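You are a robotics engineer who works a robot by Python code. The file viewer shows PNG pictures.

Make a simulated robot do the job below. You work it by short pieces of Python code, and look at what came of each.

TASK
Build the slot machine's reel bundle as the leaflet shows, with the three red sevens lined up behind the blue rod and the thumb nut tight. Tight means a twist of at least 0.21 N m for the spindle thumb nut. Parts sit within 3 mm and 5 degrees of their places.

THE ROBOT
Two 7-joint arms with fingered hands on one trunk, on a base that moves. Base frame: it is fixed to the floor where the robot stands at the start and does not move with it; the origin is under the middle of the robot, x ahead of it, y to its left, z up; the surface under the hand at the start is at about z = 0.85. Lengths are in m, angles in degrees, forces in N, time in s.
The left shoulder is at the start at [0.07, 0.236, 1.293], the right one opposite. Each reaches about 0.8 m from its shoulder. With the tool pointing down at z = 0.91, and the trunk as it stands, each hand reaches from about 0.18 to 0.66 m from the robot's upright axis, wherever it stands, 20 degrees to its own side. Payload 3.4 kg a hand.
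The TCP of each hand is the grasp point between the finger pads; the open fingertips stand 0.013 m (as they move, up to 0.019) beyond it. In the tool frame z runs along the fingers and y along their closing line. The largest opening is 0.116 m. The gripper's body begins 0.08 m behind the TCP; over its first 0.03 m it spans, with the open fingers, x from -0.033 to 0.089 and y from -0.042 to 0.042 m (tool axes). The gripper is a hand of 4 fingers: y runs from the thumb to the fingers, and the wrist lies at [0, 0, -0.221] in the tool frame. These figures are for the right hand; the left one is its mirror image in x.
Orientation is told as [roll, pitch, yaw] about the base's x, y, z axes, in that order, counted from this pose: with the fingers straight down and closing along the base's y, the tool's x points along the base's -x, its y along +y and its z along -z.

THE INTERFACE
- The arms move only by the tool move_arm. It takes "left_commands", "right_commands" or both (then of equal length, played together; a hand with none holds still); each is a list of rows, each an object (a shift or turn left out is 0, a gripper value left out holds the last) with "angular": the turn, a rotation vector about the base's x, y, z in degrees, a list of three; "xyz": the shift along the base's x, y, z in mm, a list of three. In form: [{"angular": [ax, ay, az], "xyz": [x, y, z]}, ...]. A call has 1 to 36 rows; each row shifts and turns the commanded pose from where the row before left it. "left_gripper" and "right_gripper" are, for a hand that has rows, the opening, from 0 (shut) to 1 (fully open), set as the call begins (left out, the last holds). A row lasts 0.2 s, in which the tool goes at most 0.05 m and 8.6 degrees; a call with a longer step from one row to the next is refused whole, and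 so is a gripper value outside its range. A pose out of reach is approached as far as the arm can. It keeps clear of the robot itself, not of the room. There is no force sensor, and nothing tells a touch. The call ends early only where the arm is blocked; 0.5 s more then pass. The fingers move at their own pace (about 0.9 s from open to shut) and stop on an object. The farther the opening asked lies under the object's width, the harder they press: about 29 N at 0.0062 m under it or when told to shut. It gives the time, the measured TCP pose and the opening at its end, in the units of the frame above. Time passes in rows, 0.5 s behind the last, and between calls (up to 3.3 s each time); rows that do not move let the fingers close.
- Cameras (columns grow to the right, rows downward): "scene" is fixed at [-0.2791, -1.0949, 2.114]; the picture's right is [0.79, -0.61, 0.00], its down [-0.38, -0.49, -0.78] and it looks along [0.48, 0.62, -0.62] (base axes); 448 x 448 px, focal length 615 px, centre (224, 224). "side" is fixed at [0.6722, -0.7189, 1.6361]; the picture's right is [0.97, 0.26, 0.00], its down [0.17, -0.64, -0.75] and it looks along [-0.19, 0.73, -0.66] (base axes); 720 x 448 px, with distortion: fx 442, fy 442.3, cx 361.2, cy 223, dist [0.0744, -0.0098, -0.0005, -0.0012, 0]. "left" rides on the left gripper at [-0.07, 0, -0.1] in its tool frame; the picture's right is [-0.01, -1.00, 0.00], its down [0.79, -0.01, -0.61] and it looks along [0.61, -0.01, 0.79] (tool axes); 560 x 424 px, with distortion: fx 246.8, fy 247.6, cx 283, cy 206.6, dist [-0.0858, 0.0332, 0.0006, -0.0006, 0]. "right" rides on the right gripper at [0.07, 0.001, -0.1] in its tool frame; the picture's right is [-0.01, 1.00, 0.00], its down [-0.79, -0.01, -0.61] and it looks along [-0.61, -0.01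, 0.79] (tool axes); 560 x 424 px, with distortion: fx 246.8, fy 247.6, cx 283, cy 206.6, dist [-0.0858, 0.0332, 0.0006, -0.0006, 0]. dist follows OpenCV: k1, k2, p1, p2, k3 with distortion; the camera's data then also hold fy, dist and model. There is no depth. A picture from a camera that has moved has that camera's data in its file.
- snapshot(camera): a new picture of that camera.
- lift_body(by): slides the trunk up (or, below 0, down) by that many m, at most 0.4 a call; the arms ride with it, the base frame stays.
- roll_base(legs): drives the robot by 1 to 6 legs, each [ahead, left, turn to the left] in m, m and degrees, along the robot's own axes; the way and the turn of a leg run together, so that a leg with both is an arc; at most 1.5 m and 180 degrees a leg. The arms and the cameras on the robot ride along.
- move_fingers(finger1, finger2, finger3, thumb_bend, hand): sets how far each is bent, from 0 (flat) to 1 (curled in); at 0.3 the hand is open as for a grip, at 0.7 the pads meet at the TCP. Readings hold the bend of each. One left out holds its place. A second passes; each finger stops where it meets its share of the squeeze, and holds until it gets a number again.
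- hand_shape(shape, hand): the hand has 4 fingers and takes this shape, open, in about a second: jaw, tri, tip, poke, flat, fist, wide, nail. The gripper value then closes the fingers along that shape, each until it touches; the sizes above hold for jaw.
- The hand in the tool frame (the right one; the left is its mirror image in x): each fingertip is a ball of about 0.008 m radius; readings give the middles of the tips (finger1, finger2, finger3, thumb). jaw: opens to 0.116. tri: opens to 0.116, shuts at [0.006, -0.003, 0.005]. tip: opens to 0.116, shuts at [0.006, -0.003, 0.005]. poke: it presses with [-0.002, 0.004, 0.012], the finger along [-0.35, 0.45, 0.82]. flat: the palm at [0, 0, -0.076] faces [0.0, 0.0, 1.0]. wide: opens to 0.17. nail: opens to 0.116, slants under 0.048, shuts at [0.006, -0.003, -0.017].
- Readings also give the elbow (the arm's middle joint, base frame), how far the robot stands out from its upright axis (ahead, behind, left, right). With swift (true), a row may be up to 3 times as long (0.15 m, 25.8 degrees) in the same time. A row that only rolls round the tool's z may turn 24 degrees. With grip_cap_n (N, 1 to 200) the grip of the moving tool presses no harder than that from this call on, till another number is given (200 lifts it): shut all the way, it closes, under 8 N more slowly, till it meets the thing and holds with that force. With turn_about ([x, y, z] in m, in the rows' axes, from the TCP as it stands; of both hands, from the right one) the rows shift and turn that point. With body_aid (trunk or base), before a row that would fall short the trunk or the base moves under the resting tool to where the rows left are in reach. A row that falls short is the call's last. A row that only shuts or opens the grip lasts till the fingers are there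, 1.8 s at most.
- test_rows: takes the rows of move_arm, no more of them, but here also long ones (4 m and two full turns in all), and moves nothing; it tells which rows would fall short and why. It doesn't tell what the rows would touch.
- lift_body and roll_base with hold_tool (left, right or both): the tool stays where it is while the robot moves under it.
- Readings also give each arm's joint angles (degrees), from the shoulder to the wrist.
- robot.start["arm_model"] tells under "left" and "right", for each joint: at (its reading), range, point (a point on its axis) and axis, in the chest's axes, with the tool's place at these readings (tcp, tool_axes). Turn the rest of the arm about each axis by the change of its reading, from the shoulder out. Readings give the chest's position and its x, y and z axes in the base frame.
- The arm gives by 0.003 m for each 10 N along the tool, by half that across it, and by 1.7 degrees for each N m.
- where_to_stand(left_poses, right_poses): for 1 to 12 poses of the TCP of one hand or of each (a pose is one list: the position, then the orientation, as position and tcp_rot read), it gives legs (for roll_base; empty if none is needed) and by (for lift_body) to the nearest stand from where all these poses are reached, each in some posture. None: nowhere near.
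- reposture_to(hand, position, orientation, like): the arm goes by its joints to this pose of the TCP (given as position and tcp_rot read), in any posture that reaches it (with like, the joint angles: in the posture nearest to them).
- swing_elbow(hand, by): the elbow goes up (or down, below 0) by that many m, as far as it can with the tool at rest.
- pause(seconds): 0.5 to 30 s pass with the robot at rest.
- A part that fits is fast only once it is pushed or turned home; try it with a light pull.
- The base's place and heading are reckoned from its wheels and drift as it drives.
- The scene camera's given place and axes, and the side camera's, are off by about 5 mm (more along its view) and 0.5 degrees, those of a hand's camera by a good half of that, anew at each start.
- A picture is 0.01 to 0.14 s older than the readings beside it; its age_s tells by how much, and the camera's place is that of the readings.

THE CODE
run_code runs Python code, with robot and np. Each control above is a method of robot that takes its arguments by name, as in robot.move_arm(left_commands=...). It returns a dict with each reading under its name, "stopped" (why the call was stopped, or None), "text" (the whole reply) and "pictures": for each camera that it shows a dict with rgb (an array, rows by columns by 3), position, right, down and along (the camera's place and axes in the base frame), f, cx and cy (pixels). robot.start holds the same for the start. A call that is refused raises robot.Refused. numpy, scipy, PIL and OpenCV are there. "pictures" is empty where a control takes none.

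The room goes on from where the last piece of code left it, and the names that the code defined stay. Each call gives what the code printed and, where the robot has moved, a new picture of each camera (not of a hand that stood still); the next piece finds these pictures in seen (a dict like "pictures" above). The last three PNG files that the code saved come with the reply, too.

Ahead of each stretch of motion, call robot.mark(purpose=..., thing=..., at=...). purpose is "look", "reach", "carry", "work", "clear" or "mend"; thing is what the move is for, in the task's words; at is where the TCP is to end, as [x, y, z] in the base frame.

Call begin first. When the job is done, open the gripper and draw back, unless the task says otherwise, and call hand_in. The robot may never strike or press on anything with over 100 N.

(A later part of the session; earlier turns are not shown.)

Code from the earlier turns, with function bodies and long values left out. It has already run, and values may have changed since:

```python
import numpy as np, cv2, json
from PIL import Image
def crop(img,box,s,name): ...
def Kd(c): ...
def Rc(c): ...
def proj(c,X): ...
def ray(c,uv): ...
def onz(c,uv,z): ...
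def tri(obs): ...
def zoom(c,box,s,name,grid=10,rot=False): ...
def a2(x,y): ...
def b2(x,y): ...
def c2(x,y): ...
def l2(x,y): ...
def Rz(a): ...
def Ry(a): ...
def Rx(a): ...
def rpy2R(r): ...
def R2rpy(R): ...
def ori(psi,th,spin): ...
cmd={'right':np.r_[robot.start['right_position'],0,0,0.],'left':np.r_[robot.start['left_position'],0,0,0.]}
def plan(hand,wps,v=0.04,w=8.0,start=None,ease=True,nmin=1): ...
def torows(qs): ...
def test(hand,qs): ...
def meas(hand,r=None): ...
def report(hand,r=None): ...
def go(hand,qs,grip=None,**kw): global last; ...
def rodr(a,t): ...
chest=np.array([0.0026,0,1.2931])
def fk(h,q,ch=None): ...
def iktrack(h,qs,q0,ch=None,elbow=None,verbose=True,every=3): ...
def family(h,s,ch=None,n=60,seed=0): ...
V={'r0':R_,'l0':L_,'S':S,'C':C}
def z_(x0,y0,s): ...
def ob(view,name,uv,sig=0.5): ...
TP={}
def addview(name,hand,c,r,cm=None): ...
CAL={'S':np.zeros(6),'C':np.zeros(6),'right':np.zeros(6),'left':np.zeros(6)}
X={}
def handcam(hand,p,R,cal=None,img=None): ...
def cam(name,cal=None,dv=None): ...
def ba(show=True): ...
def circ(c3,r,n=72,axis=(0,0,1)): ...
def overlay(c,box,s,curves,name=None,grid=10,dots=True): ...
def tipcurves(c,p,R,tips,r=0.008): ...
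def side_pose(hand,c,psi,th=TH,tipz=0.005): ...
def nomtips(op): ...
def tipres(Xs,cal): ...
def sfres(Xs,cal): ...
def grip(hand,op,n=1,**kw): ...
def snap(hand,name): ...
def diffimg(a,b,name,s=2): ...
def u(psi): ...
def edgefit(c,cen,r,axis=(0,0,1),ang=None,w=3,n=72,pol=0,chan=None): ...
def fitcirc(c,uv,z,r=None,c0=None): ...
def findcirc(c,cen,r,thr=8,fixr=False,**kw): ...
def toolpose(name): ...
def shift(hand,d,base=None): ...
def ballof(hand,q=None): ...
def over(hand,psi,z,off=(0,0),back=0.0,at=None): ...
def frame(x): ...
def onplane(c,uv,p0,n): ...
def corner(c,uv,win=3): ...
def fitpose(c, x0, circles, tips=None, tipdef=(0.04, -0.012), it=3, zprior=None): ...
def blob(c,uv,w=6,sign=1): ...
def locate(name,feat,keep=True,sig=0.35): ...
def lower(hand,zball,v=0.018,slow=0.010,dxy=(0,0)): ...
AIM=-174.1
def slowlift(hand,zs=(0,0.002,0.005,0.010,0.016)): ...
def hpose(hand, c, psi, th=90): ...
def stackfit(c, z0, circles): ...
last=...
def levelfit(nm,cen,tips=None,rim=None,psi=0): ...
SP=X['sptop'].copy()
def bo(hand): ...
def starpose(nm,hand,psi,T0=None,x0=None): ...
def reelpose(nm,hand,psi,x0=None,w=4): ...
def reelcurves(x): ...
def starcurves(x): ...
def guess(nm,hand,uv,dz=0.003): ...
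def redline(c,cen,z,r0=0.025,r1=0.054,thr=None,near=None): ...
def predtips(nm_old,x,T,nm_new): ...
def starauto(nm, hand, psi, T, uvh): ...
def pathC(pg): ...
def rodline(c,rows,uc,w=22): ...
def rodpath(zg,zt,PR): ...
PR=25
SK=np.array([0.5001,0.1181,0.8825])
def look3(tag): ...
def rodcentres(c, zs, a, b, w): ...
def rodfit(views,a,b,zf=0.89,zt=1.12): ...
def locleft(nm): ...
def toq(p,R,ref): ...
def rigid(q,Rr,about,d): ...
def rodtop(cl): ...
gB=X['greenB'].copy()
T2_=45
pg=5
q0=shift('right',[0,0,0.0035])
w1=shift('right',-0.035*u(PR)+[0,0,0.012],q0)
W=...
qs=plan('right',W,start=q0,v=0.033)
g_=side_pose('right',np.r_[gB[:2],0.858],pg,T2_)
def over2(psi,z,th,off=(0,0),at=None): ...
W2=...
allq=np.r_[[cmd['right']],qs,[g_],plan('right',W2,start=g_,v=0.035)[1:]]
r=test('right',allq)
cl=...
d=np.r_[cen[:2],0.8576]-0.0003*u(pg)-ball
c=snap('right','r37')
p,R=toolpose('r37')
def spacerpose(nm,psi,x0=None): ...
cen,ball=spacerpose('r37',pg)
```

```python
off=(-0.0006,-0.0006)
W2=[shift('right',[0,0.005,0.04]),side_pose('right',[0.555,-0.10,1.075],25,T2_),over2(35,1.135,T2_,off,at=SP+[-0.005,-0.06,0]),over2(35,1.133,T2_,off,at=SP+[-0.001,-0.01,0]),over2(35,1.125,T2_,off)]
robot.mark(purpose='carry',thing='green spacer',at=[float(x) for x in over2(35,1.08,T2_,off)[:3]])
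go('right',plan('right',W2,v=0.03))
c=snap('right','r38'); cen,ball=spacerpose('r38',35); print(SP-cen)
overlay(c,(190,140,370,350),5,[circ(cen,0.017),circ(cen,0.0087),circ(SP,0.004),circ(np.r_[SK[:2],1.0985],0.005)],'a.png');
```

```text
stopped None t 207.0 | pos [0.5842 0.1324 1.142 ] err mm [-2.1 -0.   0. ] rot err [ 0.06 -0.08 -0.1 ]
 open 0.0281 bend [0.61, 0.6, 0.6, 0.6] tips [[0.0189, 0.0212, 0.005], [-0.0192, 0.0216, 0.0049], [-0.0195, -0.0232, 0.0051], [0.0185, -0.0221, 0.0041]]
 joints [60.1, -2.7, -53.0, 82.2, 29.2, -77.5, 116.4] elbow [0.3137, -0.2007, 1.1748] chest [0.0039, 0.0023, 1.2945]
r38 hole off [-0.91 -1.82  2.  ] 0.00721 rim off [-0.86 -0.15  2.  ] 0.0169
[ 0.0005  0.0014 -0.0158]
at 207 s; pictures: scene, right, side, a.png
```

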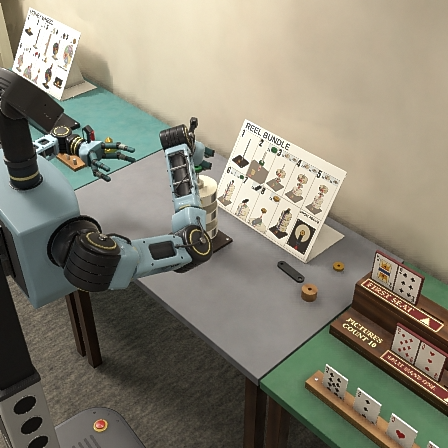

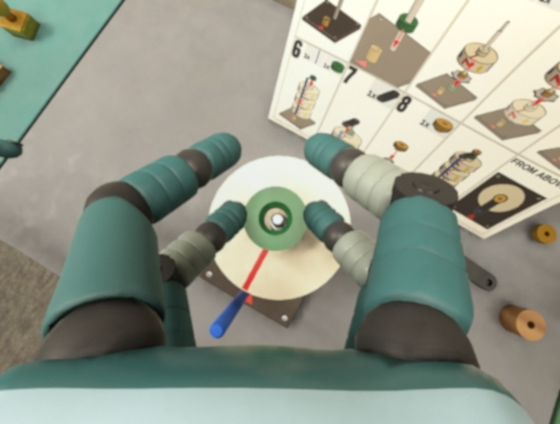

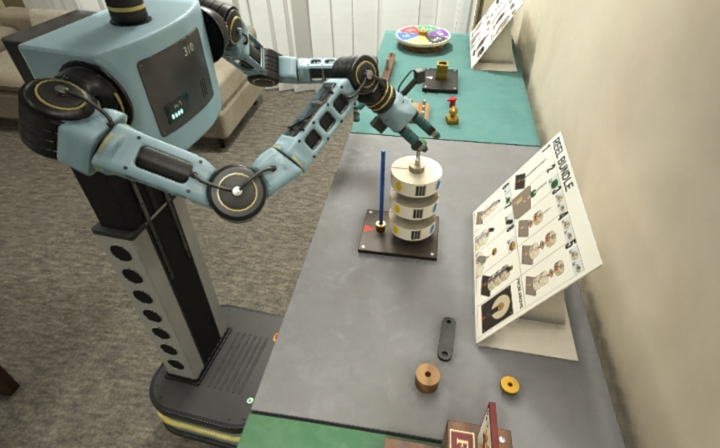

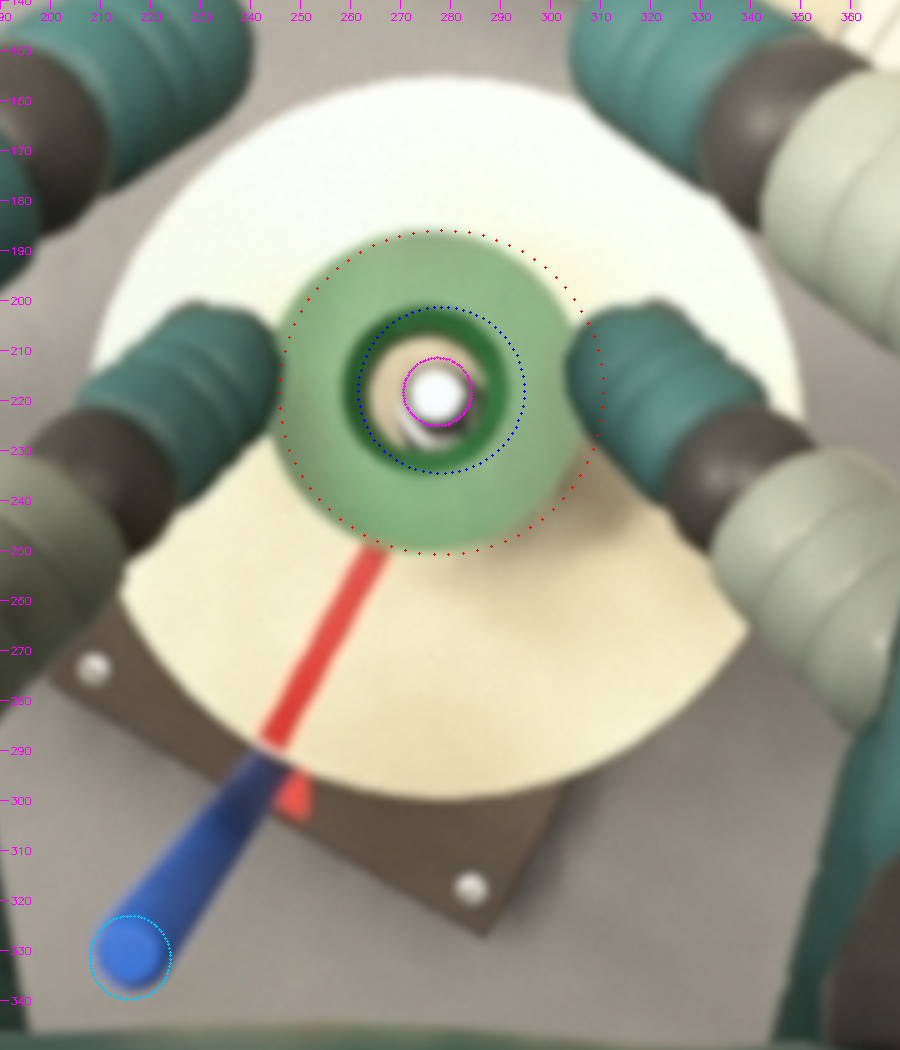

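```python
b=ballof('right'); w1=shift('right',[0.0012,0,-0.004]); w2=shift('right',[0.0010,0,1.086-b[2]]); w3=shift('right',[0.0010,0,1.0803-b[2]])
go('right',np.r_[plan('right',[w1]),plan('right',[w2],v=0.007,start=w1,ease=False)[1:],plan('right',[w3],v=0.003,start=w2,ease=False)[1:]])
c,cl,cs=look3('39'); cl=locleft('l39'); cen,ball=spacerpose('r39',35); print(cen)
overlay(c,(190,140,370,350),4,[circ(SP,0.004)],'a.png'); overlay(cl,(200,10,320,110),8,[circ(np.r_[SP[:2],z],0.017) for z in (1.0715,1.0815)],'b.png');
```

```text
stopped None t 209.0 | pos [0.5866 0.1317 1.0986] err mm [-0.7 -0.7  1.3] rot err [ 0.12 -0.04 -0.03]
 open 0.0282 bend [0.61, 0.6, 0.6, 0.6] tips [[0.0189, 0.0212, 0.005], [-0.0192, 0.0216, 0.0049], [-0.0195, -0.0232, 0.0051], [0.0185, -0.0221, 0.0041]]
 joints [55.6, -2.1, -54.9, 80.6, 26.4, -72.3, 116.2] elbow [0.302, -0.2028, 1.1515] chest [0.002, 0.0014, 1.294]
located l39 [-0.59  0.58 -0.69] [ 0.09  0.05 -0.05] res [ 0.2  0.2 -0.1 -0.  -0.   0. ]
r39 hole off [-1.16  0.09  2.  ] 0.00622 rim off [-1.61  0.07  2.  ] 0.01711
[0.5778 0.1258 1.082 ]
at 209 s; pictures: scene, right, side, a.png, b.png
```

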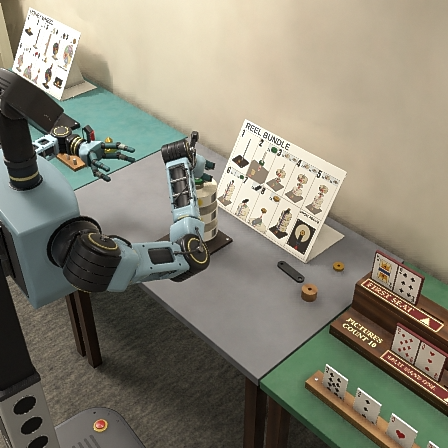

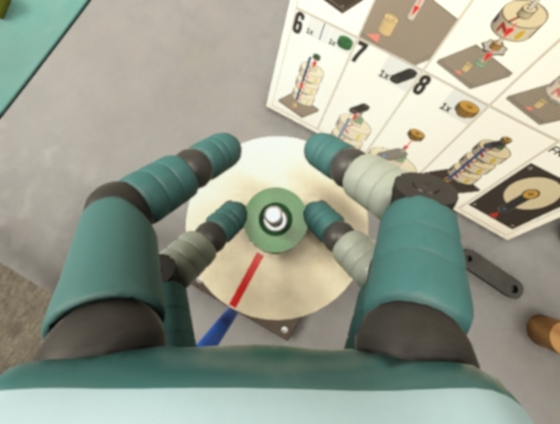

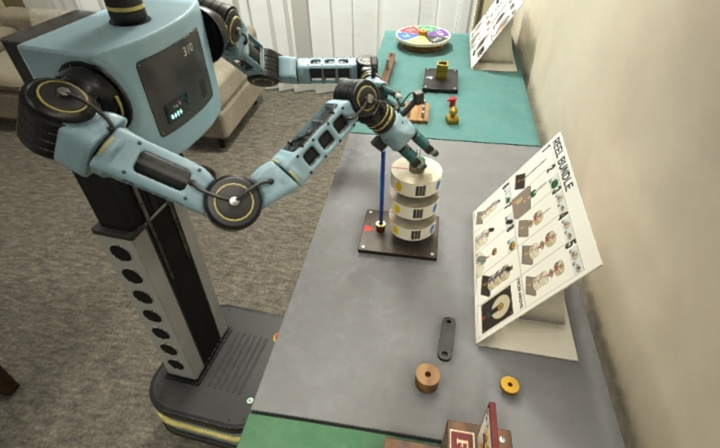

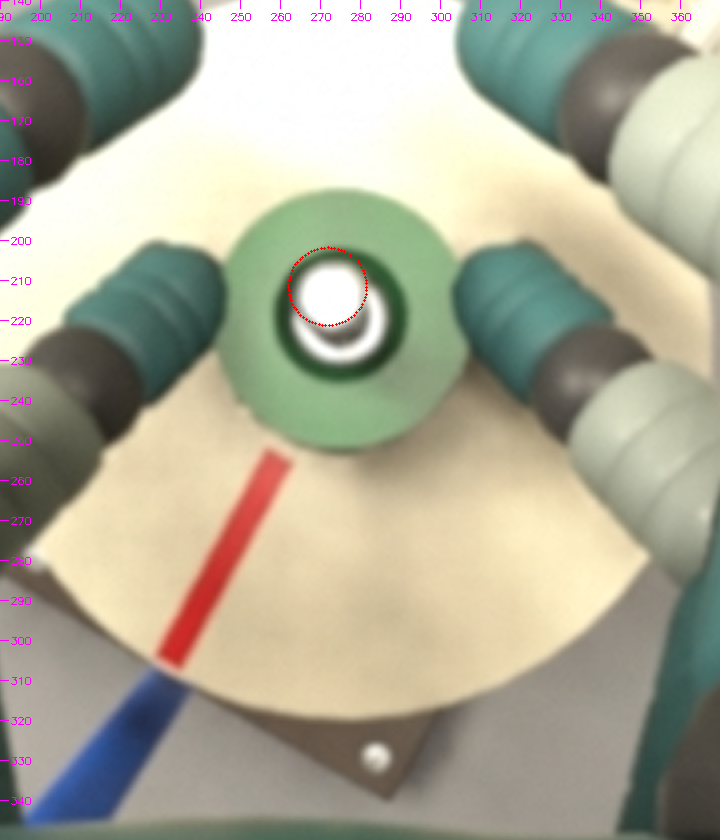

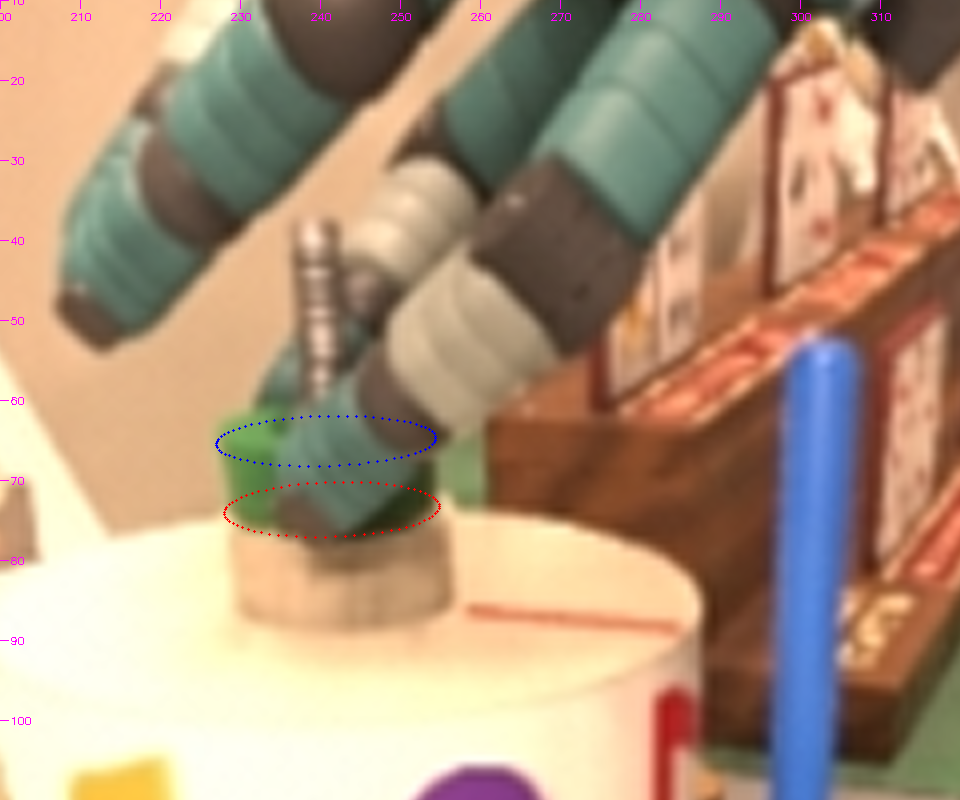

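```python
c=cam('r9'); lA,lB=X['linkA'],X['linkB']
overlay(c,(270,70,440,135),8,[circ(lA,0.0045),circ(lB,0.0055),circ(lA,0.015),circ(lB,0.015),circ(lA-[0,0,0.008],0.015)],'a.png')
overlay(cam('r8'),(385,0,445,50),14,[circ(X['nut'],0.018),circ(X['nut'],0.004),circ(X['nut']-[0,0,0.011],0.018)],'b.png')
cs=cam('l7'); overlay(cs,(430,20,530,135),9,[circ(lA,0.0045),circ(lB,0.0055),circ(X['nut'],0.018)],'c.png')
def down(c,yaw): return np.r_[np.array(c)+[0,0,0.005],yaw,0,180.]   # camera side points along yaw; c = middle of the four tips
for dx,dy in [(0.23,0),(0.24,0.03)]:
    ch=chest+[dx,dy,0]
    for nm,s in [('link',down([0.7033,-0.1625,0.857],90)),('linkplace',down([0.539,0.122,1.13],6)),('nut',down([0.8256,-0.2392,0.86],-90)),('spin',down([0.578,0.126,1.125],0))]:
        F=family('right',s,ch,n=24); print(dx,dy,nm); print(np.round(F[F[:,5]<0][::2],2) if len(F) else None)
```

```text
0.23 0 link
[[  16.65  -20.91    7.84   86.04  -22.58 -100.22   -5.97    0.4    -0.14    1.06]
 [  17.    -23.     10.04   86.04  -25.14  -99.44   -7.75    0.4    -0.13    1.06]
 [  24.31   16.42  -31.43   86.05   26.18  -99.11   29.06    0.43   -0.3     1.06]]
0.23 0 linkplace
[]
0.23 0 nut
[[  51.05   -8.13   25.25   36.6   -24.49  -84.25  172.      0.53   -0.21    1.14]
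 [  51.31    9.32  -26.93   36.61   26.54  -83.98 -172.      0.53   -0.27    1.14]
 [  71.72   19.29 -100.1    36.62   92.5   -66.7  -161.65    0.55   -0.3     1.21]]
0.23 0 spin
[]
0.24 0.03 link
[[  15.14  -20.92   11.98   90.08  -23.5  -100.82  -11.41    0.4    -0.11    1.05]
 [  15.66  -23.     14.12   90.08  -25.96 -100.01  -13.2     0.41   -0.11    1.06]
 [  35.68   35.37  -53.67   90.09   48.6   -88.26   41.16    0.46   -0.35    1.11]]
0.24 0.03 linkplace
[]
0.24 0.03 nut
[[  45.92   -2.13   14.03   43.29  -11.52  -88.29  172.      0.53   -0.2     1.12]
 [  48.44   15.54  -30.19   43.3    32.15  -85.39 -172.      0.53   -0.27    1.14]
 [  55.05   22.4   -54.63   43.3    53.97  -79.65 -165.89    0.53   -0.29    1.16]]
0.24 0.03 spin
[]
at 209 s; pictures: a.png, b.png, c.png
```

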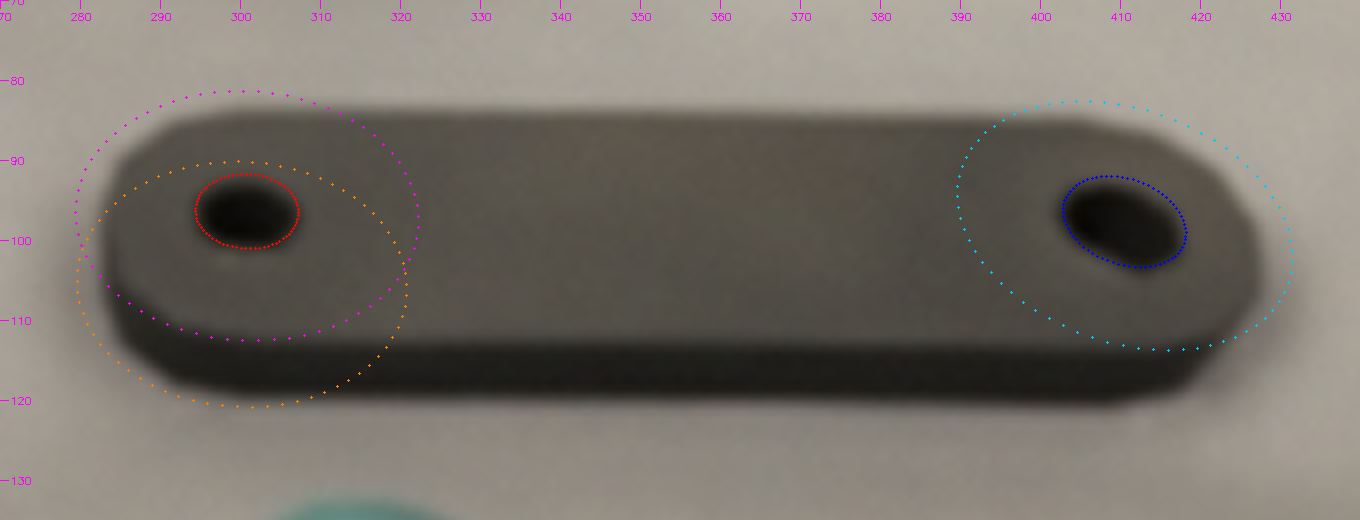

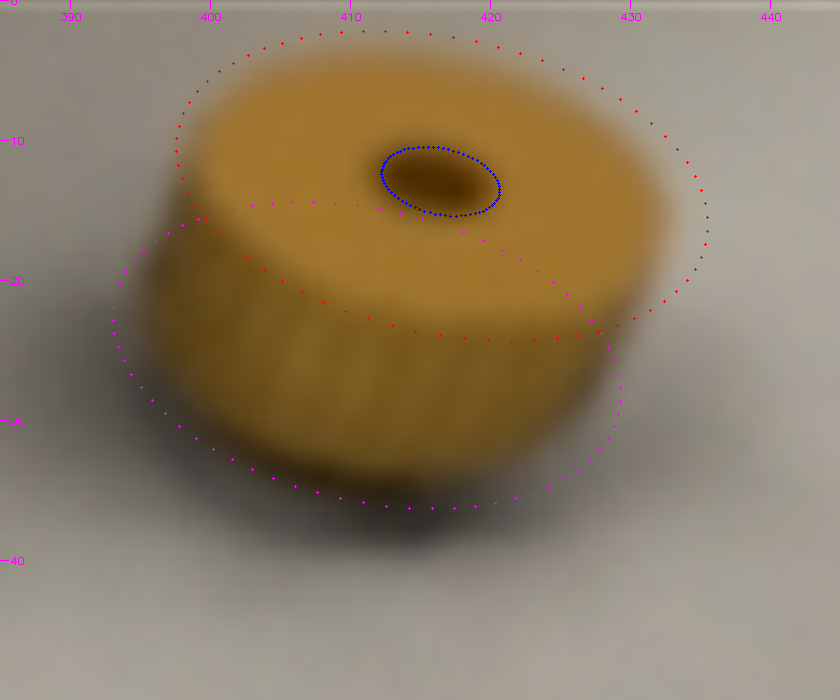

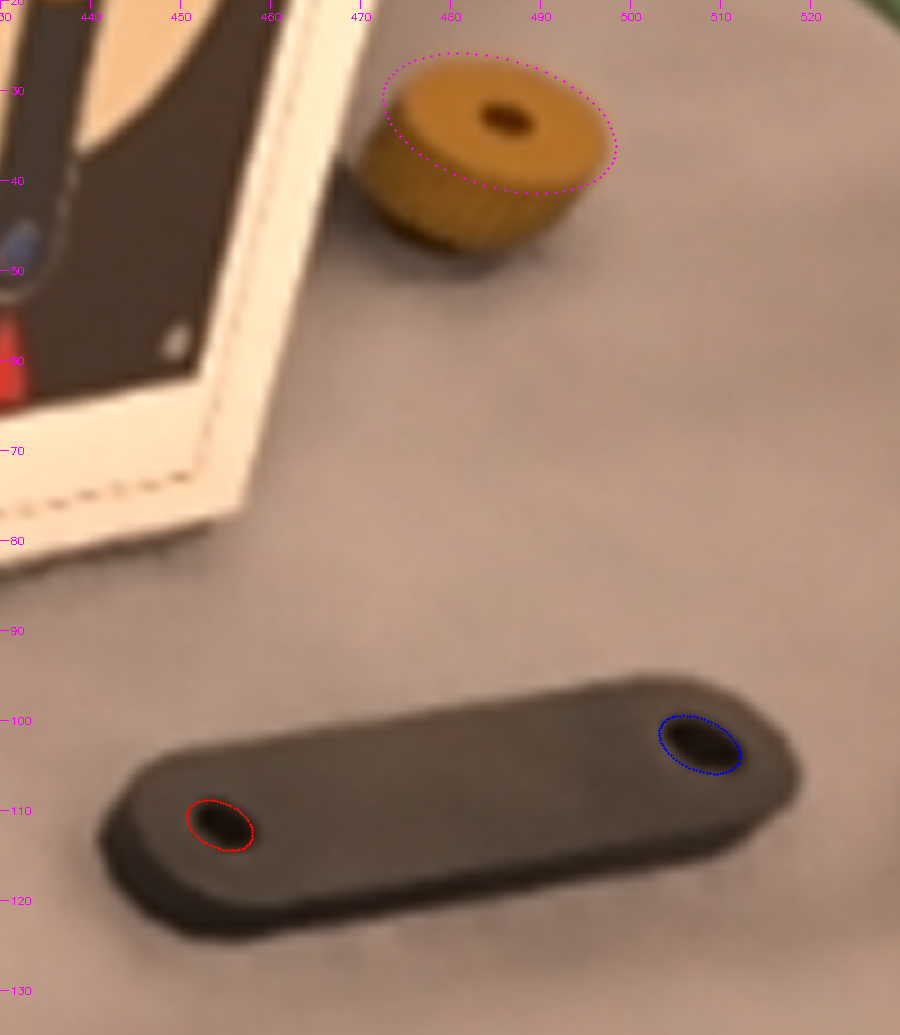

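```python
from PIL import Image
for k in ['scene','side','left','right']:
    c=robot.snapshot(camera=k)['pictures'][k]
    V['now_'+k]=c
im=Image.new('RGB',(1280,448+424))
im.paste(Image.fromarray(V['now_scene']['rgb']),(0,0)); im.paste(Image.fromarray(V['now_side']['rgb']),(448,0))
im.paste(Image.fromarray(V['now_left']['rgb']),(0,448)); im.paste(Image.fromarray(V['now_right']['rgb']),(560,448))
im.save('/tmp/all.png')
print(last['text'])
print({k:np.round(v,4) for k,v in X.items()})
```

```text
clock: 209.0
left_position: [0.4377, 0.3382, 1.0798]
left_tcp_rot: [-2.2, -85.1, -65.5]
left_opening: 0.1036
left_shape: jaw
left_bend: [0.34, 0.34, 0.34, 0.34]
left_fingertips: [[-0.0194, 0.0603, 0.0042], [0.0193, 0.0593, 0.0047], [0.0191, -0.06, 0.0046], [-0.0184, -0.0601, 0.005]]
left_joint angles: [-10.5, 47.5, 18.3, 86.8, 133.1, -82.5, 1.7]
left_elbow: [0.0636, 0.4414, 1.1128]
right_position: [0.5866, 0.1317, 1.0986]
right_tcp_rot: [-0.1, 45.1, -145.1]
right_opening: 0.0282
right_shape: jaw
right_bend: [0.61, 0.6, 0.6, 0.6]
right_fingertips: [[0.0189, 0.0212, 0.005], [-0.0192, 0.0216, 0.0049], [-0.0195, -0.0232, 0.0051], [0.0185, -0.0221, 0.0041]]
right_joint angles: [55.6, -2.1, -54.9, 80.6, 26.4, -72.3, 116.2]
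right_elbow: [0.302, -0.2028, 1.1515]
right joints allow a turn about the tool's z of: [70.0, -330.0]
trunk travel left (down, up): [-0.8, 0.14]
robot x, y, heading: [0.0016, -0.0038, -0.2]
stands out: [0.626, 0.263, 0.592, 0.297]
chest position: [0.002, 0.0014, 1.294]
chest axes: [[1.0, -0.0001, -0.0014], [0.0001, 1.0, -0.0013], [0.0014, 0.0013, 1.0]]
{'greenA': array([ 0.4444, -0.0688,  0.8596]), 'greenB': array([ 0.5401, -0.3181,  0.8596]), 'linkA': array([ 0.7031, -0.1233,  0.857 ]), 'linkB': array([ 0.7035, -0.2017,  0.8569]), 'nut': array([ 0.8256, -0.2392,  0.8645]), 'reelA': array([ 0.5033, -0.1984,  0.8988]), 'reelB': array([0.4435, 0.293 , 0.8988]), 'reelC': array([0.652 , 0.4901, 0.8988]), 'rodfoot': array([ 0.6777, -0.2675,  0.8781]), 'rodtop': array([ 0.6778, -0.2667,  1.0864]), 's1': array([0.4719, 0.0469, 0.8611]), 's2': array([0.4588, 0.1828, 0.861 ]), 's3': array([0.6287, 0.1994, 0.861 ]), 's4': array([0.6418, 0.0641, 0.8612]), 'socket': array([0.5003, 0.1183, 0.8825]), 'spfoot': array([0.5781, 0.126 , 0.861 ]), 'spshoulder': array([0.5781, 0.1261, 1.0837]), 'sptop': array([0.5781, 0.1259, 1.1105]), 'starA': array([ 0.5554, -0.0389,  0.864 ]), 'starB': array([0.4606, 0.501 , 0.8644]), 'starC': array([0.7264, 0.3306, 0.8645]), 'starA_old': array([ 0.5551, -0.039 ,  0.8644])}
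at 209 s; pictures: all.png
```

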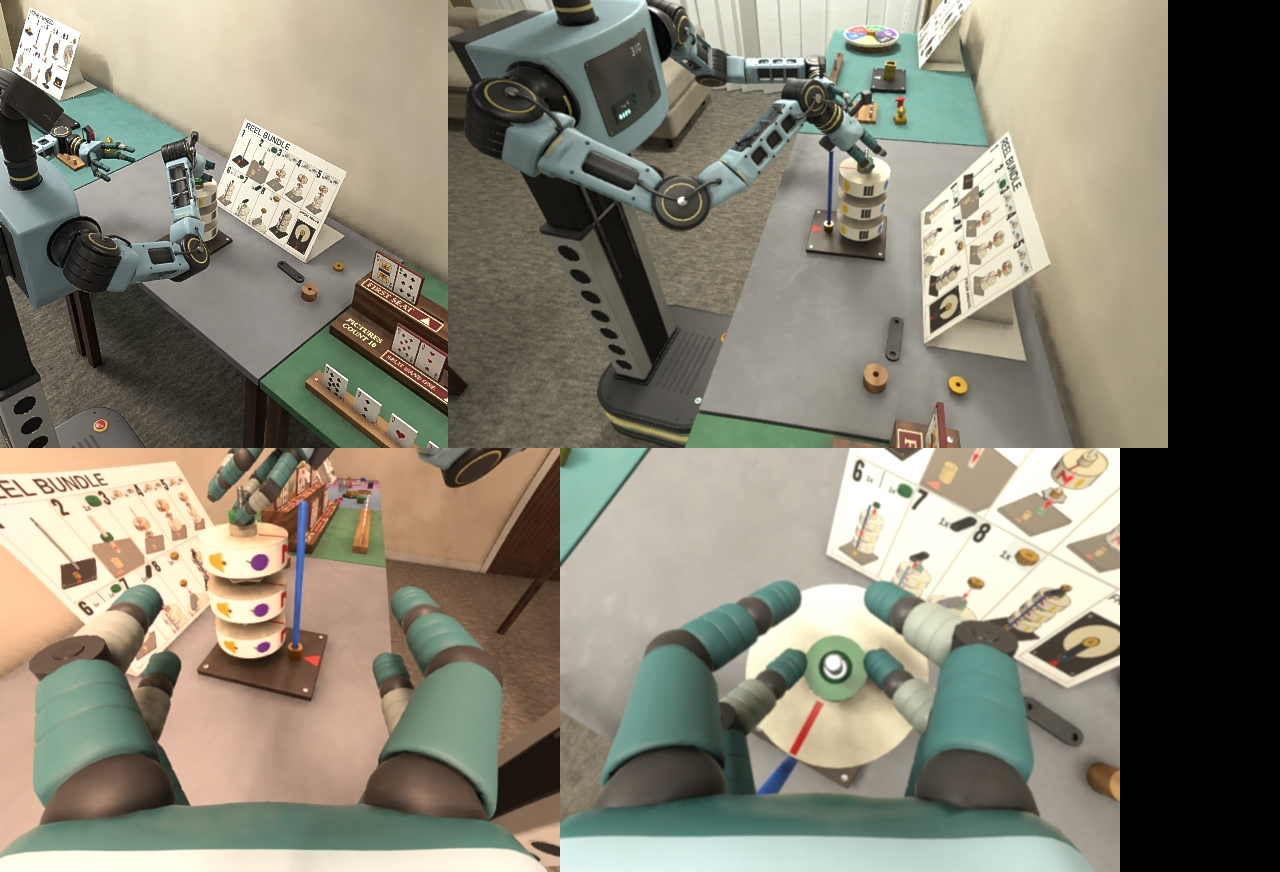

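```python
np.set_printoptions(suppress=True,linewidth=160,precision=4)
LM=(X['linkA']+X['linkB'])/2
def show(h,s,ch,n=40,k=4):
    f=family(h,s,ch,n)
    if len(f)==0: print('   none'); return
    for sg in (-1,1):
        g=f[np.sign(f[:,5])==sg]
        if len(g):
            for r in g[np.unique(np.linspace(0,len(g)-1,k).astype(int))]: print('  ',np.round(r[:7]),np.round(r[7:],2))
for d in [(0.23,0,0),(0.23,0.05,0),(0.23,0,0.10)]:
    ch=chest+d
    print('stand',d)
    for yaw in (0,90):
        print(' spindle yaw',yaw); show('right',down([0.5781,0.1259,1.125],yaw),ch)
```

```text
stand (0.23, 0, 0)
 spindle yaw 0
   [ 127.  -11. -111.   86.  131.  -69.  172.] [ 0.52 -0.16  1.44]
   [  79.  -10.  -71.   86. -103.  110.    2.] [ 0.56 -0.16  1.25]
   [ 88.  -7. -79.  86. -92. 101.   3.] [ 0.57 -0.17  1.29]
   [ 133.  -14. -117.   86.  -40.   65.  -13.] [ 0.5  -0.15  1.46]
   [ 148.  -23. -129.   86.  -14.   58.  -29.] [ 0.44 -0.11  1.49]
 spindle yaw 90
   [  74.  -12.  -66.   86.   71. -115.   91.] [ 0.55 -0.15  1.23]
   [  74.  -12.  -66.   86.   71. -115.   91.] [ 0.55 -0.15  1.23]
   [ 92.  -7. -81.  86.  91. -99.  93.] [ 0.57 -0.18  1.31]
   [ 122.   -9. -108.   86.  126.  -72.   85.] [ 0.53 -0.16  1.43]
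   [  74.  -12.  -66.   86. -109.  115.  -89.] [ 0.55 -0.15  1.23]
   [  79.  -10.  -71.   86. -103.  110.  -88.] [ 0.56 -0.16  1.25]
   [ 84.  -8. -75.  86. -97. 106. -87.] [ 0.56 -0.17  1.27]
   [ 148.  -23. -129.   86.  -14.   58. -119.] [ 0.44 -0.11  1.49]
stand (0.23, 0.05, 0)
 spindle yaw 0
   [ 129.   -1. -113.   98.  130.  -66.  172.] [ 0.52 -0.15  1.46]
   [  74.   -1.  -67.   98. -104.  115.    3.] [ 0.56 -0.15  1.23]
   [  74.   -1.  -67.   98. -104.  115.    3.] [ 0.56 -0.15  1.23]
   [ 118.    2. -104.   98.  -63.   75.   -1.] [ 0.54 -0.17  1.42]
   [ 160.  -23. -137.   98.    2.   52.  -44.] [ 0.4  -0.06  1.52]
 spindle yaw 90
   [ 95.   4. -85.  98.  96. -95.  94.] [ 0.57 -0.18  1.32]
   [ 128.   -1. -112.   98.  128.  -67.   83.] [ 0.52 -0.16  1.45]
   [  74.   -1.  -67.   98. -104.  115.  -87.] [ 0.56 -0.15  1.23]
   [  75.   -1.  -67.   98. -103.  114.  -87.] [ 0.57 -0.15  1.23]
   [111.   4. -98.  98. -69.  81. -89.] [ 0.56 -0.18  1.39]
   [ 160.  -23. -137.   98.    2.   52. -134.] [ 0.4  -0.06  1.52]
stand (0.23, 0, 0.1)
 spindle yaw 0
   [  51.  -13.  -65.   87.   46. -115.  170.] [ 0.51 -0.15  1.24]
   [  52.  -13.  -65.   87.   46. -115.  171.] [ 0.51 -0.15  1.24]
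   [ 128.  -23. -128.   87.  142.  -50.  166.] [ 0.5  -0.11  1.53]
   [  73.   -7.  -83.   87. -108.   98.    1.] [ 0.56 -0.18  1.32]
   [ 128.  -23. -129.   87.  -37.   50.  -14.] [ 0.5  -0.11  1.53]
   [ 128.  -23. -129.   87.  -37.   50.  -14.] [ 0.5  -0.11  1.53]
 spindle yaw 90
   [ 76.  -6. -85.  87.  75. -95.  92.] [ 0.56 -0.18  1.33]
   [ 80.  -6. -89.  87.  80. -92.  93.] [ 0.56 -0.18  1.35]
   [  68.   -7.  -79.   87. -113.  102.  -90.] [ 0.55 -0.17  1.3 ]
   [  75.   -6.  -84.   87. -105.   96.  -88.] [ 0.56 -0.18  1.33]
   [ 88.  -6. -96.  87. -91.  84. -87.] [ 0.57 -0.18  1.38]
at 209 s; pictures: none, as the robot has not moved
```

```python
dx=0.235
D=np.array([dx,0,0])
def dn(c,yaw): # same pose as down(), told as psi=0 so that it joins the tilted poses
    return np.r_[np.array(c)+[0,0,0.005],0,0,180.+yaw]
LP=np.r_[(SP[:2]+SK[:2])/2]
w=[shift('right',[-0.01,-0.01,0.05]),
   np.r_[0.53,0.0,1.15,20,25,270],
   dn(np.r_[LM[:2],0.97]-D,270),dn(np.r_[LM[:2],0.857]-D,270),dn(np.r_[LM[:2],1.05]-D,260),
   dn(np.r_[LP,1.15]-D,186),dn(np.r_[LP,1.09]-D,186),dn(np.r_[LP,1.15]-D,186),
   dn(np.r_[X['nut'][:2],1.0]-D,255),dn(np.r_[X['nut'][:2],0.859]-D,255),dn(np.r_[X['nut'][:2]+[-0.1,0],1.05]-D,270),dn(np.r_[SP[:2],1.15]-D,340),dn(np.r_[SP[:2],1.1]-D,340)]
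qs=np.array([cmd['right']]+w)
def fine(qs,maxa=80):
    out=[qs[0]]
    for a,b in zip(qs[:-1],qs[1:]):
        n=int(np.ceil(max(1e-6,np.abs(b[3:]-a[3:]).max())/maxa))
        out+= [a+(b-a)*(i+1)/n for i in range(n)]
    return np.array(out)
q2=fine(qs); print(np.round(q2,3))
r=robot.test_rows(right_commands=torows(q2)); print(r['text'])
```

```text
[[  0.587   0.132   1.097  35.     45.    180.   ]
 [  0.577   0.122   1.147  35.     45.    180.   ]
 [  0.554   0.061   1.149  27.5    35.    225.   ]
 [  0.53    0.      1.15   20.     25.    270.   ]
 [  0.509  -0.054   1.092  13.333  16.667 330.   ]
 [  0.489  -0.108   1.033   6.667   8.333 390.   ]
 [  0.468  -0.162   0.975   0.      0.    450.   ]
 [  0.468  -0.162   0.862   0.      0.    450.   ]
 [  0.468  -0.162   1.055   0.      0.    440.   ]
 [  0.304   0.122   1.155   0.      0.    366.   ]
 [  0.304   0.122   1.095   0.      0.    366.   ]
 [  0.304   0.122   1.155   0.      0.    366.   ]
 [  0.591  -0.239   1.005   0.      0.    435.   ]
 [  0.591  -0.239   0.864   0.      0.    435.   ]
 [  0.491  -0.239   1.055   0.      0.    450.   ]
 [  0.343   0.126   1.155   0.      0.    520.   ]
 [  0.343   0.126   1.105   0.      0.    520.   ]]
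every row is in reach
right fingertips at the last pose, as now bent (base frame): [[0.354, 0.1, 1.1], [0.317, 0.112, 1.1], [0.333, 0.153, 1.1], [0.368, 0.14, 1.101]]
at 209 s; pictures: scene, side
```

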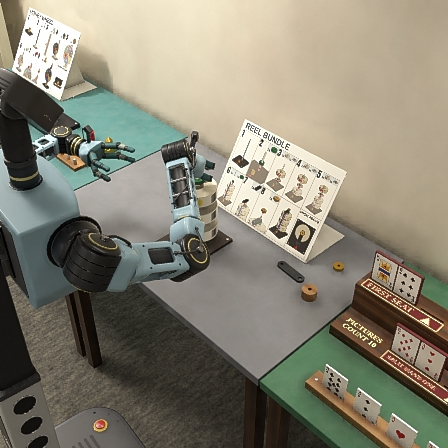

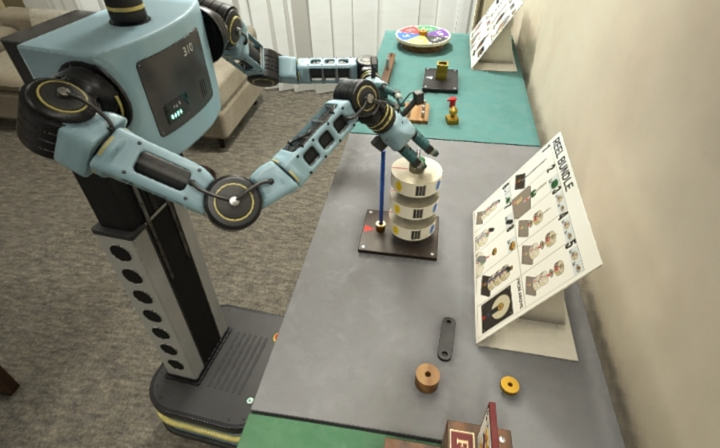

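```python
print(list(CAL.keys())); print([k for k in V if k[0] not in 'rlS'][:20])
V['Sx']=seen['side']; cs=cam('Sx')
k0=[k for k in CAL if k not in('left','right','S')][0]; V[k0+'x']=seen['scene']; cc=cam(k0+'x')
print('left leg foot',onz(cc,[(84,358),(96,366)],0))
print('table corner',onz(cc,[(259,380)],0.849), onz(cs,[(252,411)],0.849),onz(cs,[(350,135)],0.849))
print('right leg top',onz(cc,[(245,380),(258,390)],0.81))
for z in (0.15,0.2,0.25): print(z,'base outline',onz(cs,[(160,400),(200,425),(238,435),(280,317),(225,306)],z)[:,:2].round(3).tolist())
print('estop',tri([(cc,np.array([100,425.])),(cs,np.array([276,338.]))]))
zoom(cc,(0,224,336,448),3,'/tmp/a.png',grid=20)
```

```text
['S', 'C', 'right', 'left']
['C', 'C1', 'C3', 'now_scene', 'now_side', 'now_left', 'now_right']
left leg foot [[0.2971 0.6134 0.    ]
 [0.3171 0.5439 0.    ]]
table corner [[ 0.3772 -0.4019  0.849 ]] [[ 0.384  -0.3988  0.849 ]] [[0.2874 0.5806 0.849 ]]
right leg top [[ 0.3691 -0.3585  0.81  ]
 [ 0.3755 -0.4023  0.81  ]]
0.15 base outline [[-0.197, -0.151], [-0.02, -0.195], [0.116, -0.195], [0.064, 0.27], [-0.178, 0.266]]
0.2 base outline [[-0.167, -0.17], [0.004, -0.213], [0.135, -0.212], [0.085, 0.237], [-0.149, 0.233]]
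0.25 base outline [[-0.138, -0.189], [0.027, -0.23], [0.154, -0.23], [0.106, 0.203], [-0.121, 0.2]]
estop (array([0.1325, 0.108 , 0.2629]), [array([0.3, 0.6]), array([ 0.1, -0.6])])
at 209 s; pictures: a.png
```

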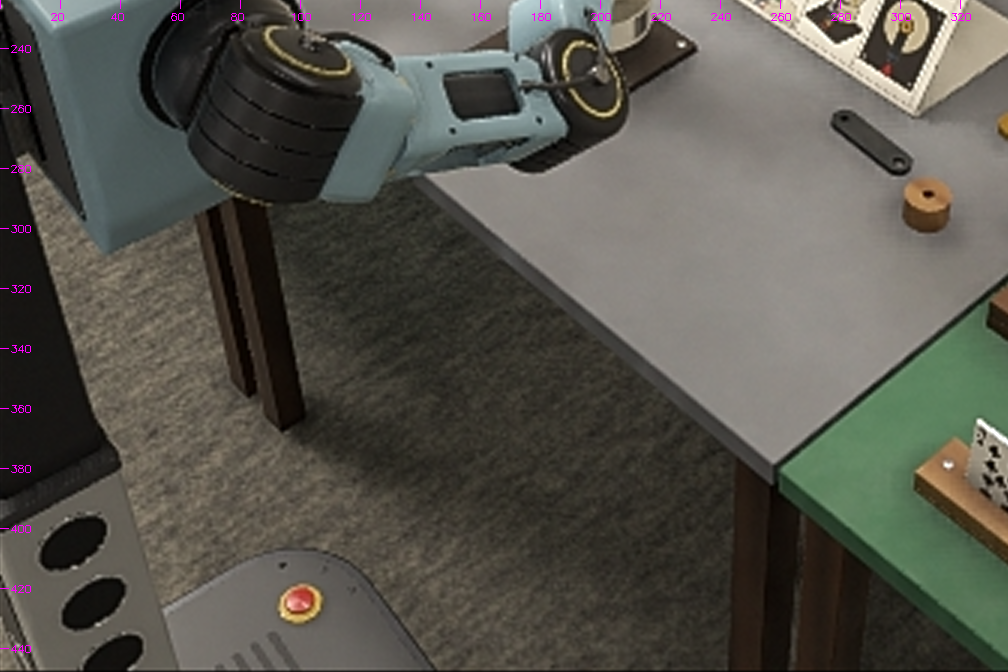

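```python
pre=dn(np.r_[LM[:2],0.965]-D,270)
qs=plan('right',[shift('right',[-0.004,-0.003,0.022]),shift('right',[-0.016,-0.016,0.056]),np.r_[0.535,0.0,1.155,20,25,270],pre],v=0.035,w=8.3)
r=test('right',qs)
if 'short' not in r['text']:
    robot.mark(purpose='clear',thing='top green spacer',at=[0.571,0.116,1.153])
    grip('right',0.05,n=2)
    go('right',qs[:5])
    robot.mark(purpose='reach',thing='tie strap',at=[float(x) for x in pre[:3]])
    go('right',qs[4:])
print(np.round(qs[:7],3))
```

```text
33 rows: every row is in reach
right fingertips at the last pose, as now bent (base frame): [[0.447, -0.181, 0.965], [0.446, -0.143, 0.965], [0.49, -0.143, 0.965], [0.49, -0.181, 0.966]]
stopped None t 210.0 | pos [0.5877 0.1336 1.0955] err mm [ 0.4  1.2 -1.8] rot err [ 0.17 -0.    0.14]
 open 0.0493 bend [0.53, 0.54, 0.53, 0.53] tips [[0.0188, 0.033, 0.0055], [-0.0186, 0.0327, 0.0045], [-0.0193, -0.0315, 0.005], [0.018, -0.0331, 0.0038]]
 joints [55.5, -2.1, -55.0, 80.5, 26.3, -72.1, 116.2] elbow [0.302, -0.2028, 1.1515] chest [0.0022, 0.002, 1.2942]
stopped None t 211.6 | pos [0.5569 0.0816 1.1536] err mm [ 0.2  0.7 -0.7] rot err [ 0.03 -0.01 -0.03]
 open 0.0497 bend [0.53, 0.53, 0.53, 0.53] tips [[0.0188, 0.033, 0.0055], [-0.0186, 0.0327, 0.0045], [-0.0192, -0.0332, 0.0049], [0.018, -0.0331, 0.0038]]
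 joints [60.3, 6.1, -52.9, 95.5, 34.5, -86.6, 107.8] elbow [0.3161, -0.2433, 1.1745] chest [0.0024, 0.0019, 1.2941]
stopped None t 217.8 | pos [ 0.4693 -0.1607  0.9697] err mm [ 1.   1.8 -0.3] rot err [-0.1 -0.1  0.1]
 open 0.0497 bend [0.53, 0.53, 0.53, 0.53] tips [[0.0188, 0.033, 0.0055], [-0.0186, 0.0327, 0.0045], [-0.0192, -0.0332, 0.0049], [0.018, -0.0331, 0.0038]]
 joints [67.7, 42.3, -80.2, 99.9, 72.8, -87.4, -123.4] elbow [0.2787, -0.4002, 1.2132] chest [0.0032, 0.0005, 1.2932]
[[  0.587   0.132   1.097  35.     45.    180.   ]
 [  0.584   0.13    1.114  35.     45.    180.   ]
 [  0.575   0.122   1.146  35.     45.    180.   ]
 [  0.562   0.097   1.154  34.186  43.902 184.511]
 [  0.557   0.081   1.154  32.594  41.757 193.428]
 [  0.553   0.069   1.155  31.013  39.63  202.39 ]
 [  0.55    0.059   1.155  29.442  37.521 211.393]]
at 218 s; pictures: scene, right, side
```

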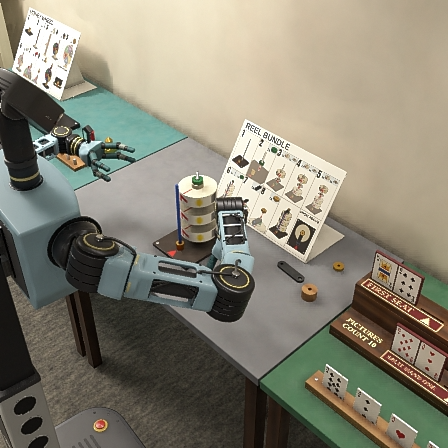

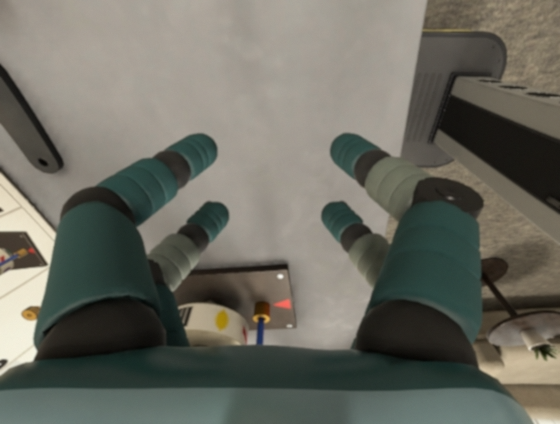

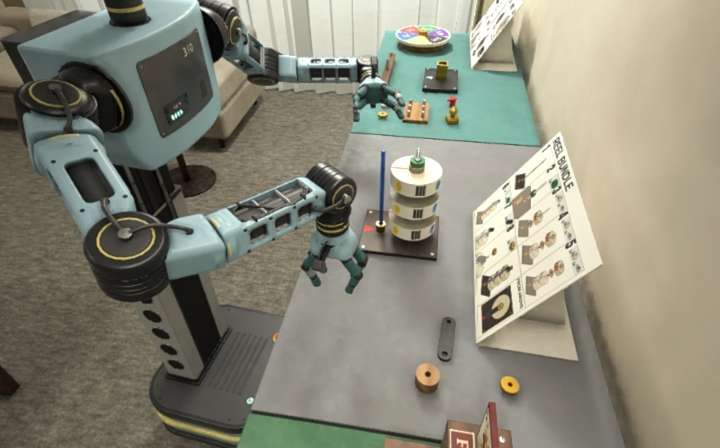

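```python
c,cl,cs=look3('preroll'); cl=locleft('lpreroll')
print('red line top reel',redline(cs,SP,1.057,near=AIM),redline(cl,SP,1.057,near=AIM))
before=dict(last); cmd0={k:v.copy() for k,v in cmd.items()}
robot.mark(purpose='reach',thing='tie strap',at=[float(LM[0]),float(LM[1]),0.97])
last=robot.roll_base(legs=[[dx,0,0]]); print(last['text']); print(before['robot x, y, heading'])
```

```text
located lpreroll [-0.22  0.25 -1.07] [ 0.17 -0.   -0.05] res [-0.   1.   0.1 -0.4 -0.  -0.2]
red line top reel (-174.33, 19) (-173.08, 45)
clock: 220.5
left_position: [0.6778, 0.34, 1.0802]
left_tcp_rot: [-2.3, -85.1, -65.3]
left_opening: 0.1036
left_shape: jaw
left_bend: [0.34, 0.34, 0.34, 0.34]
left_fingertips: [[-0.0194, 0.0603, 0.0042], [0.0193, 0.0593, 0.0047], [0.0191, -0.06, 0.0046], [-0.0184, -0.0601, 0.005]]
left_joint angles: [-10.9, 48.2, 18.0, 86.8, 134.0, -82.2, 1.3]
left_elbow: [0.3047, 0.4495, 1.1169]
right_position: [0.7116, -0.1588, 0.9707]
right_tcp_rot: [-0.1, 0.1, 90.1]
right_opening: 0.0497
right_shape: jaw
right_bend: [0.53, 0.53, 0.53, 0.53]
right_fingertips: [[0.0188, 0.033, 0.0055], [-0.0186, 0.0327, 0.0045], [-0.0192, -0.0332, 0.0049], [0.018, -0.0331, 0.0038]]
right_joint angles: [67.8, 42.2, -80.2, 99.8, 72.8, -87.4, -123.3]
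right_elbow: [0.5179, -0.3981, 1.2164]
trunk travel left (down, up): [-0.8, 0.14]
robot x, y, heading: [0.2387, 0.0001, 0.1]
stands out: [0.534, 0.263, 0.592, 0.466]
chest position: [0.243, 0.0016, 1.2937]
chest axes: [[1.0, 0.002, -0.0017], [-0.002, 1.0, -0.0008], [0.0017, 0.0008, 1.0]]
[0.0016, -0.0038, -0.2]
at 220 s; pictures: scene, right, left, side
```

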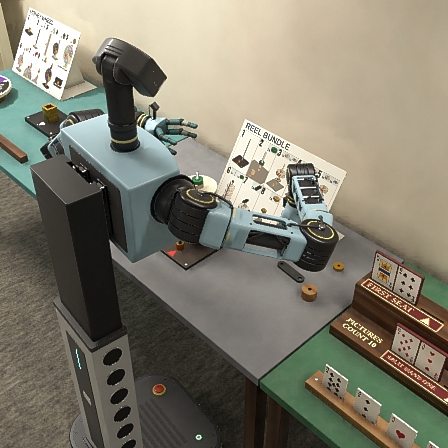

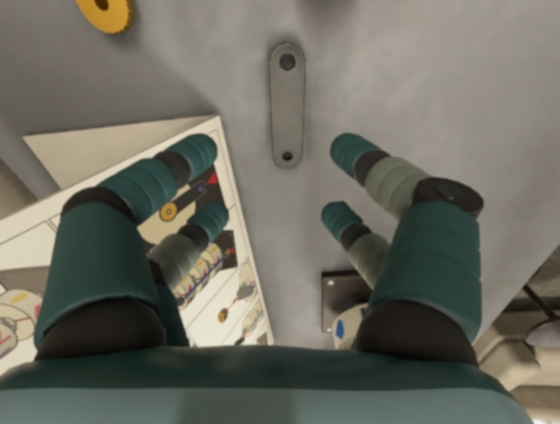

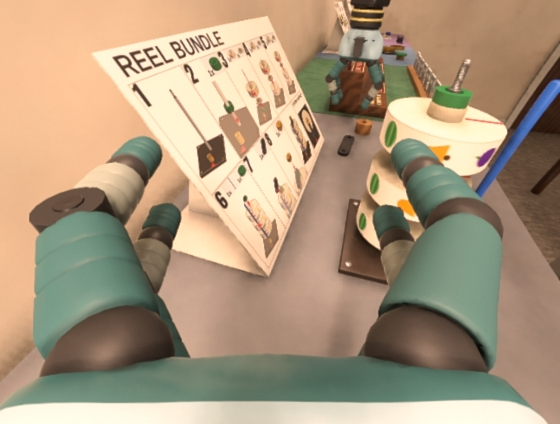

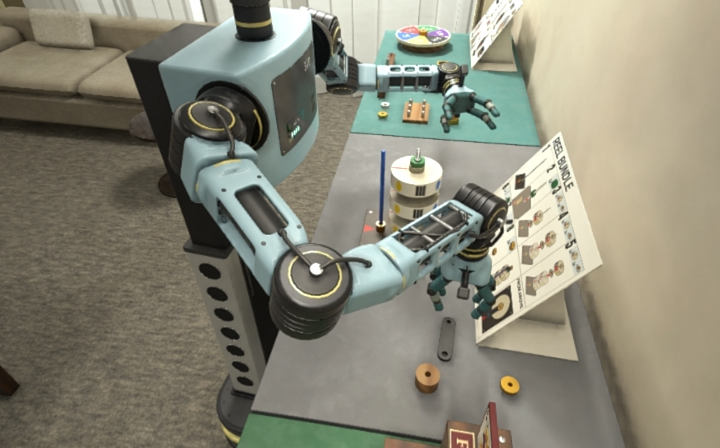

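```python
for h in cmd: cmd[h]=shift(h,[0.2405,0.001,0],cmd0[h])
c,cl,cs=look3('roll')
print(TP['rroll'],TP['lroll'])
cv=[np.array([X[k] for k in ['linkA','linkB','nut','s3','s4','s1','s2','sptop','rodfoot']])]
a=overlay(c,(240,20,360,180),6,cv); b=overlay(c,(300,255,380,345),6,cv); d=overlay(c,(60,0,160,50),6,cv)
im=Image.new('RGB',(1320,960)); im.paste(Image.fromarray(a),(0,0)); im.paste(Image.fromarray(b),(720,0)); im.paste(Image.fromarray(d),(720,560)); im.save('/tmp/a.png')
a=overlay(cl,(320,100,400,290),5,cv); b=overlay(cl,(410,50,560,160),6,cv+[circ(X['spshoulder'],0.006,20),circ(np.r_[SK[:2],1.0985],0.005,20)])
im=Image.new('RGB',(1320,960)); im.paste(Image.fromarray(a),(0,0)); im.paste(Image.fromarray(b),(410,0)); im.save('/tmp/b.png')
```

```text
('right', array([ 0.7105, -0.1597,  0.97  ]), array([[ 0.0013, -1.    ,  0.0013],
       [-1.    , -0.0013, -0.003 ],
       [ 0.003 , -0.0013, -1.    ]])) ('left', array([0.6786, 0.3403, 1.08  ]), array([[-0.0344,  0.9252,  0.3779],
       [ 0.0767,  0.3795, -0.922 ],
       [-0.9965, -0.0027, -0.084 ]]))
at 220 s; pictures: a.png, b.png
```

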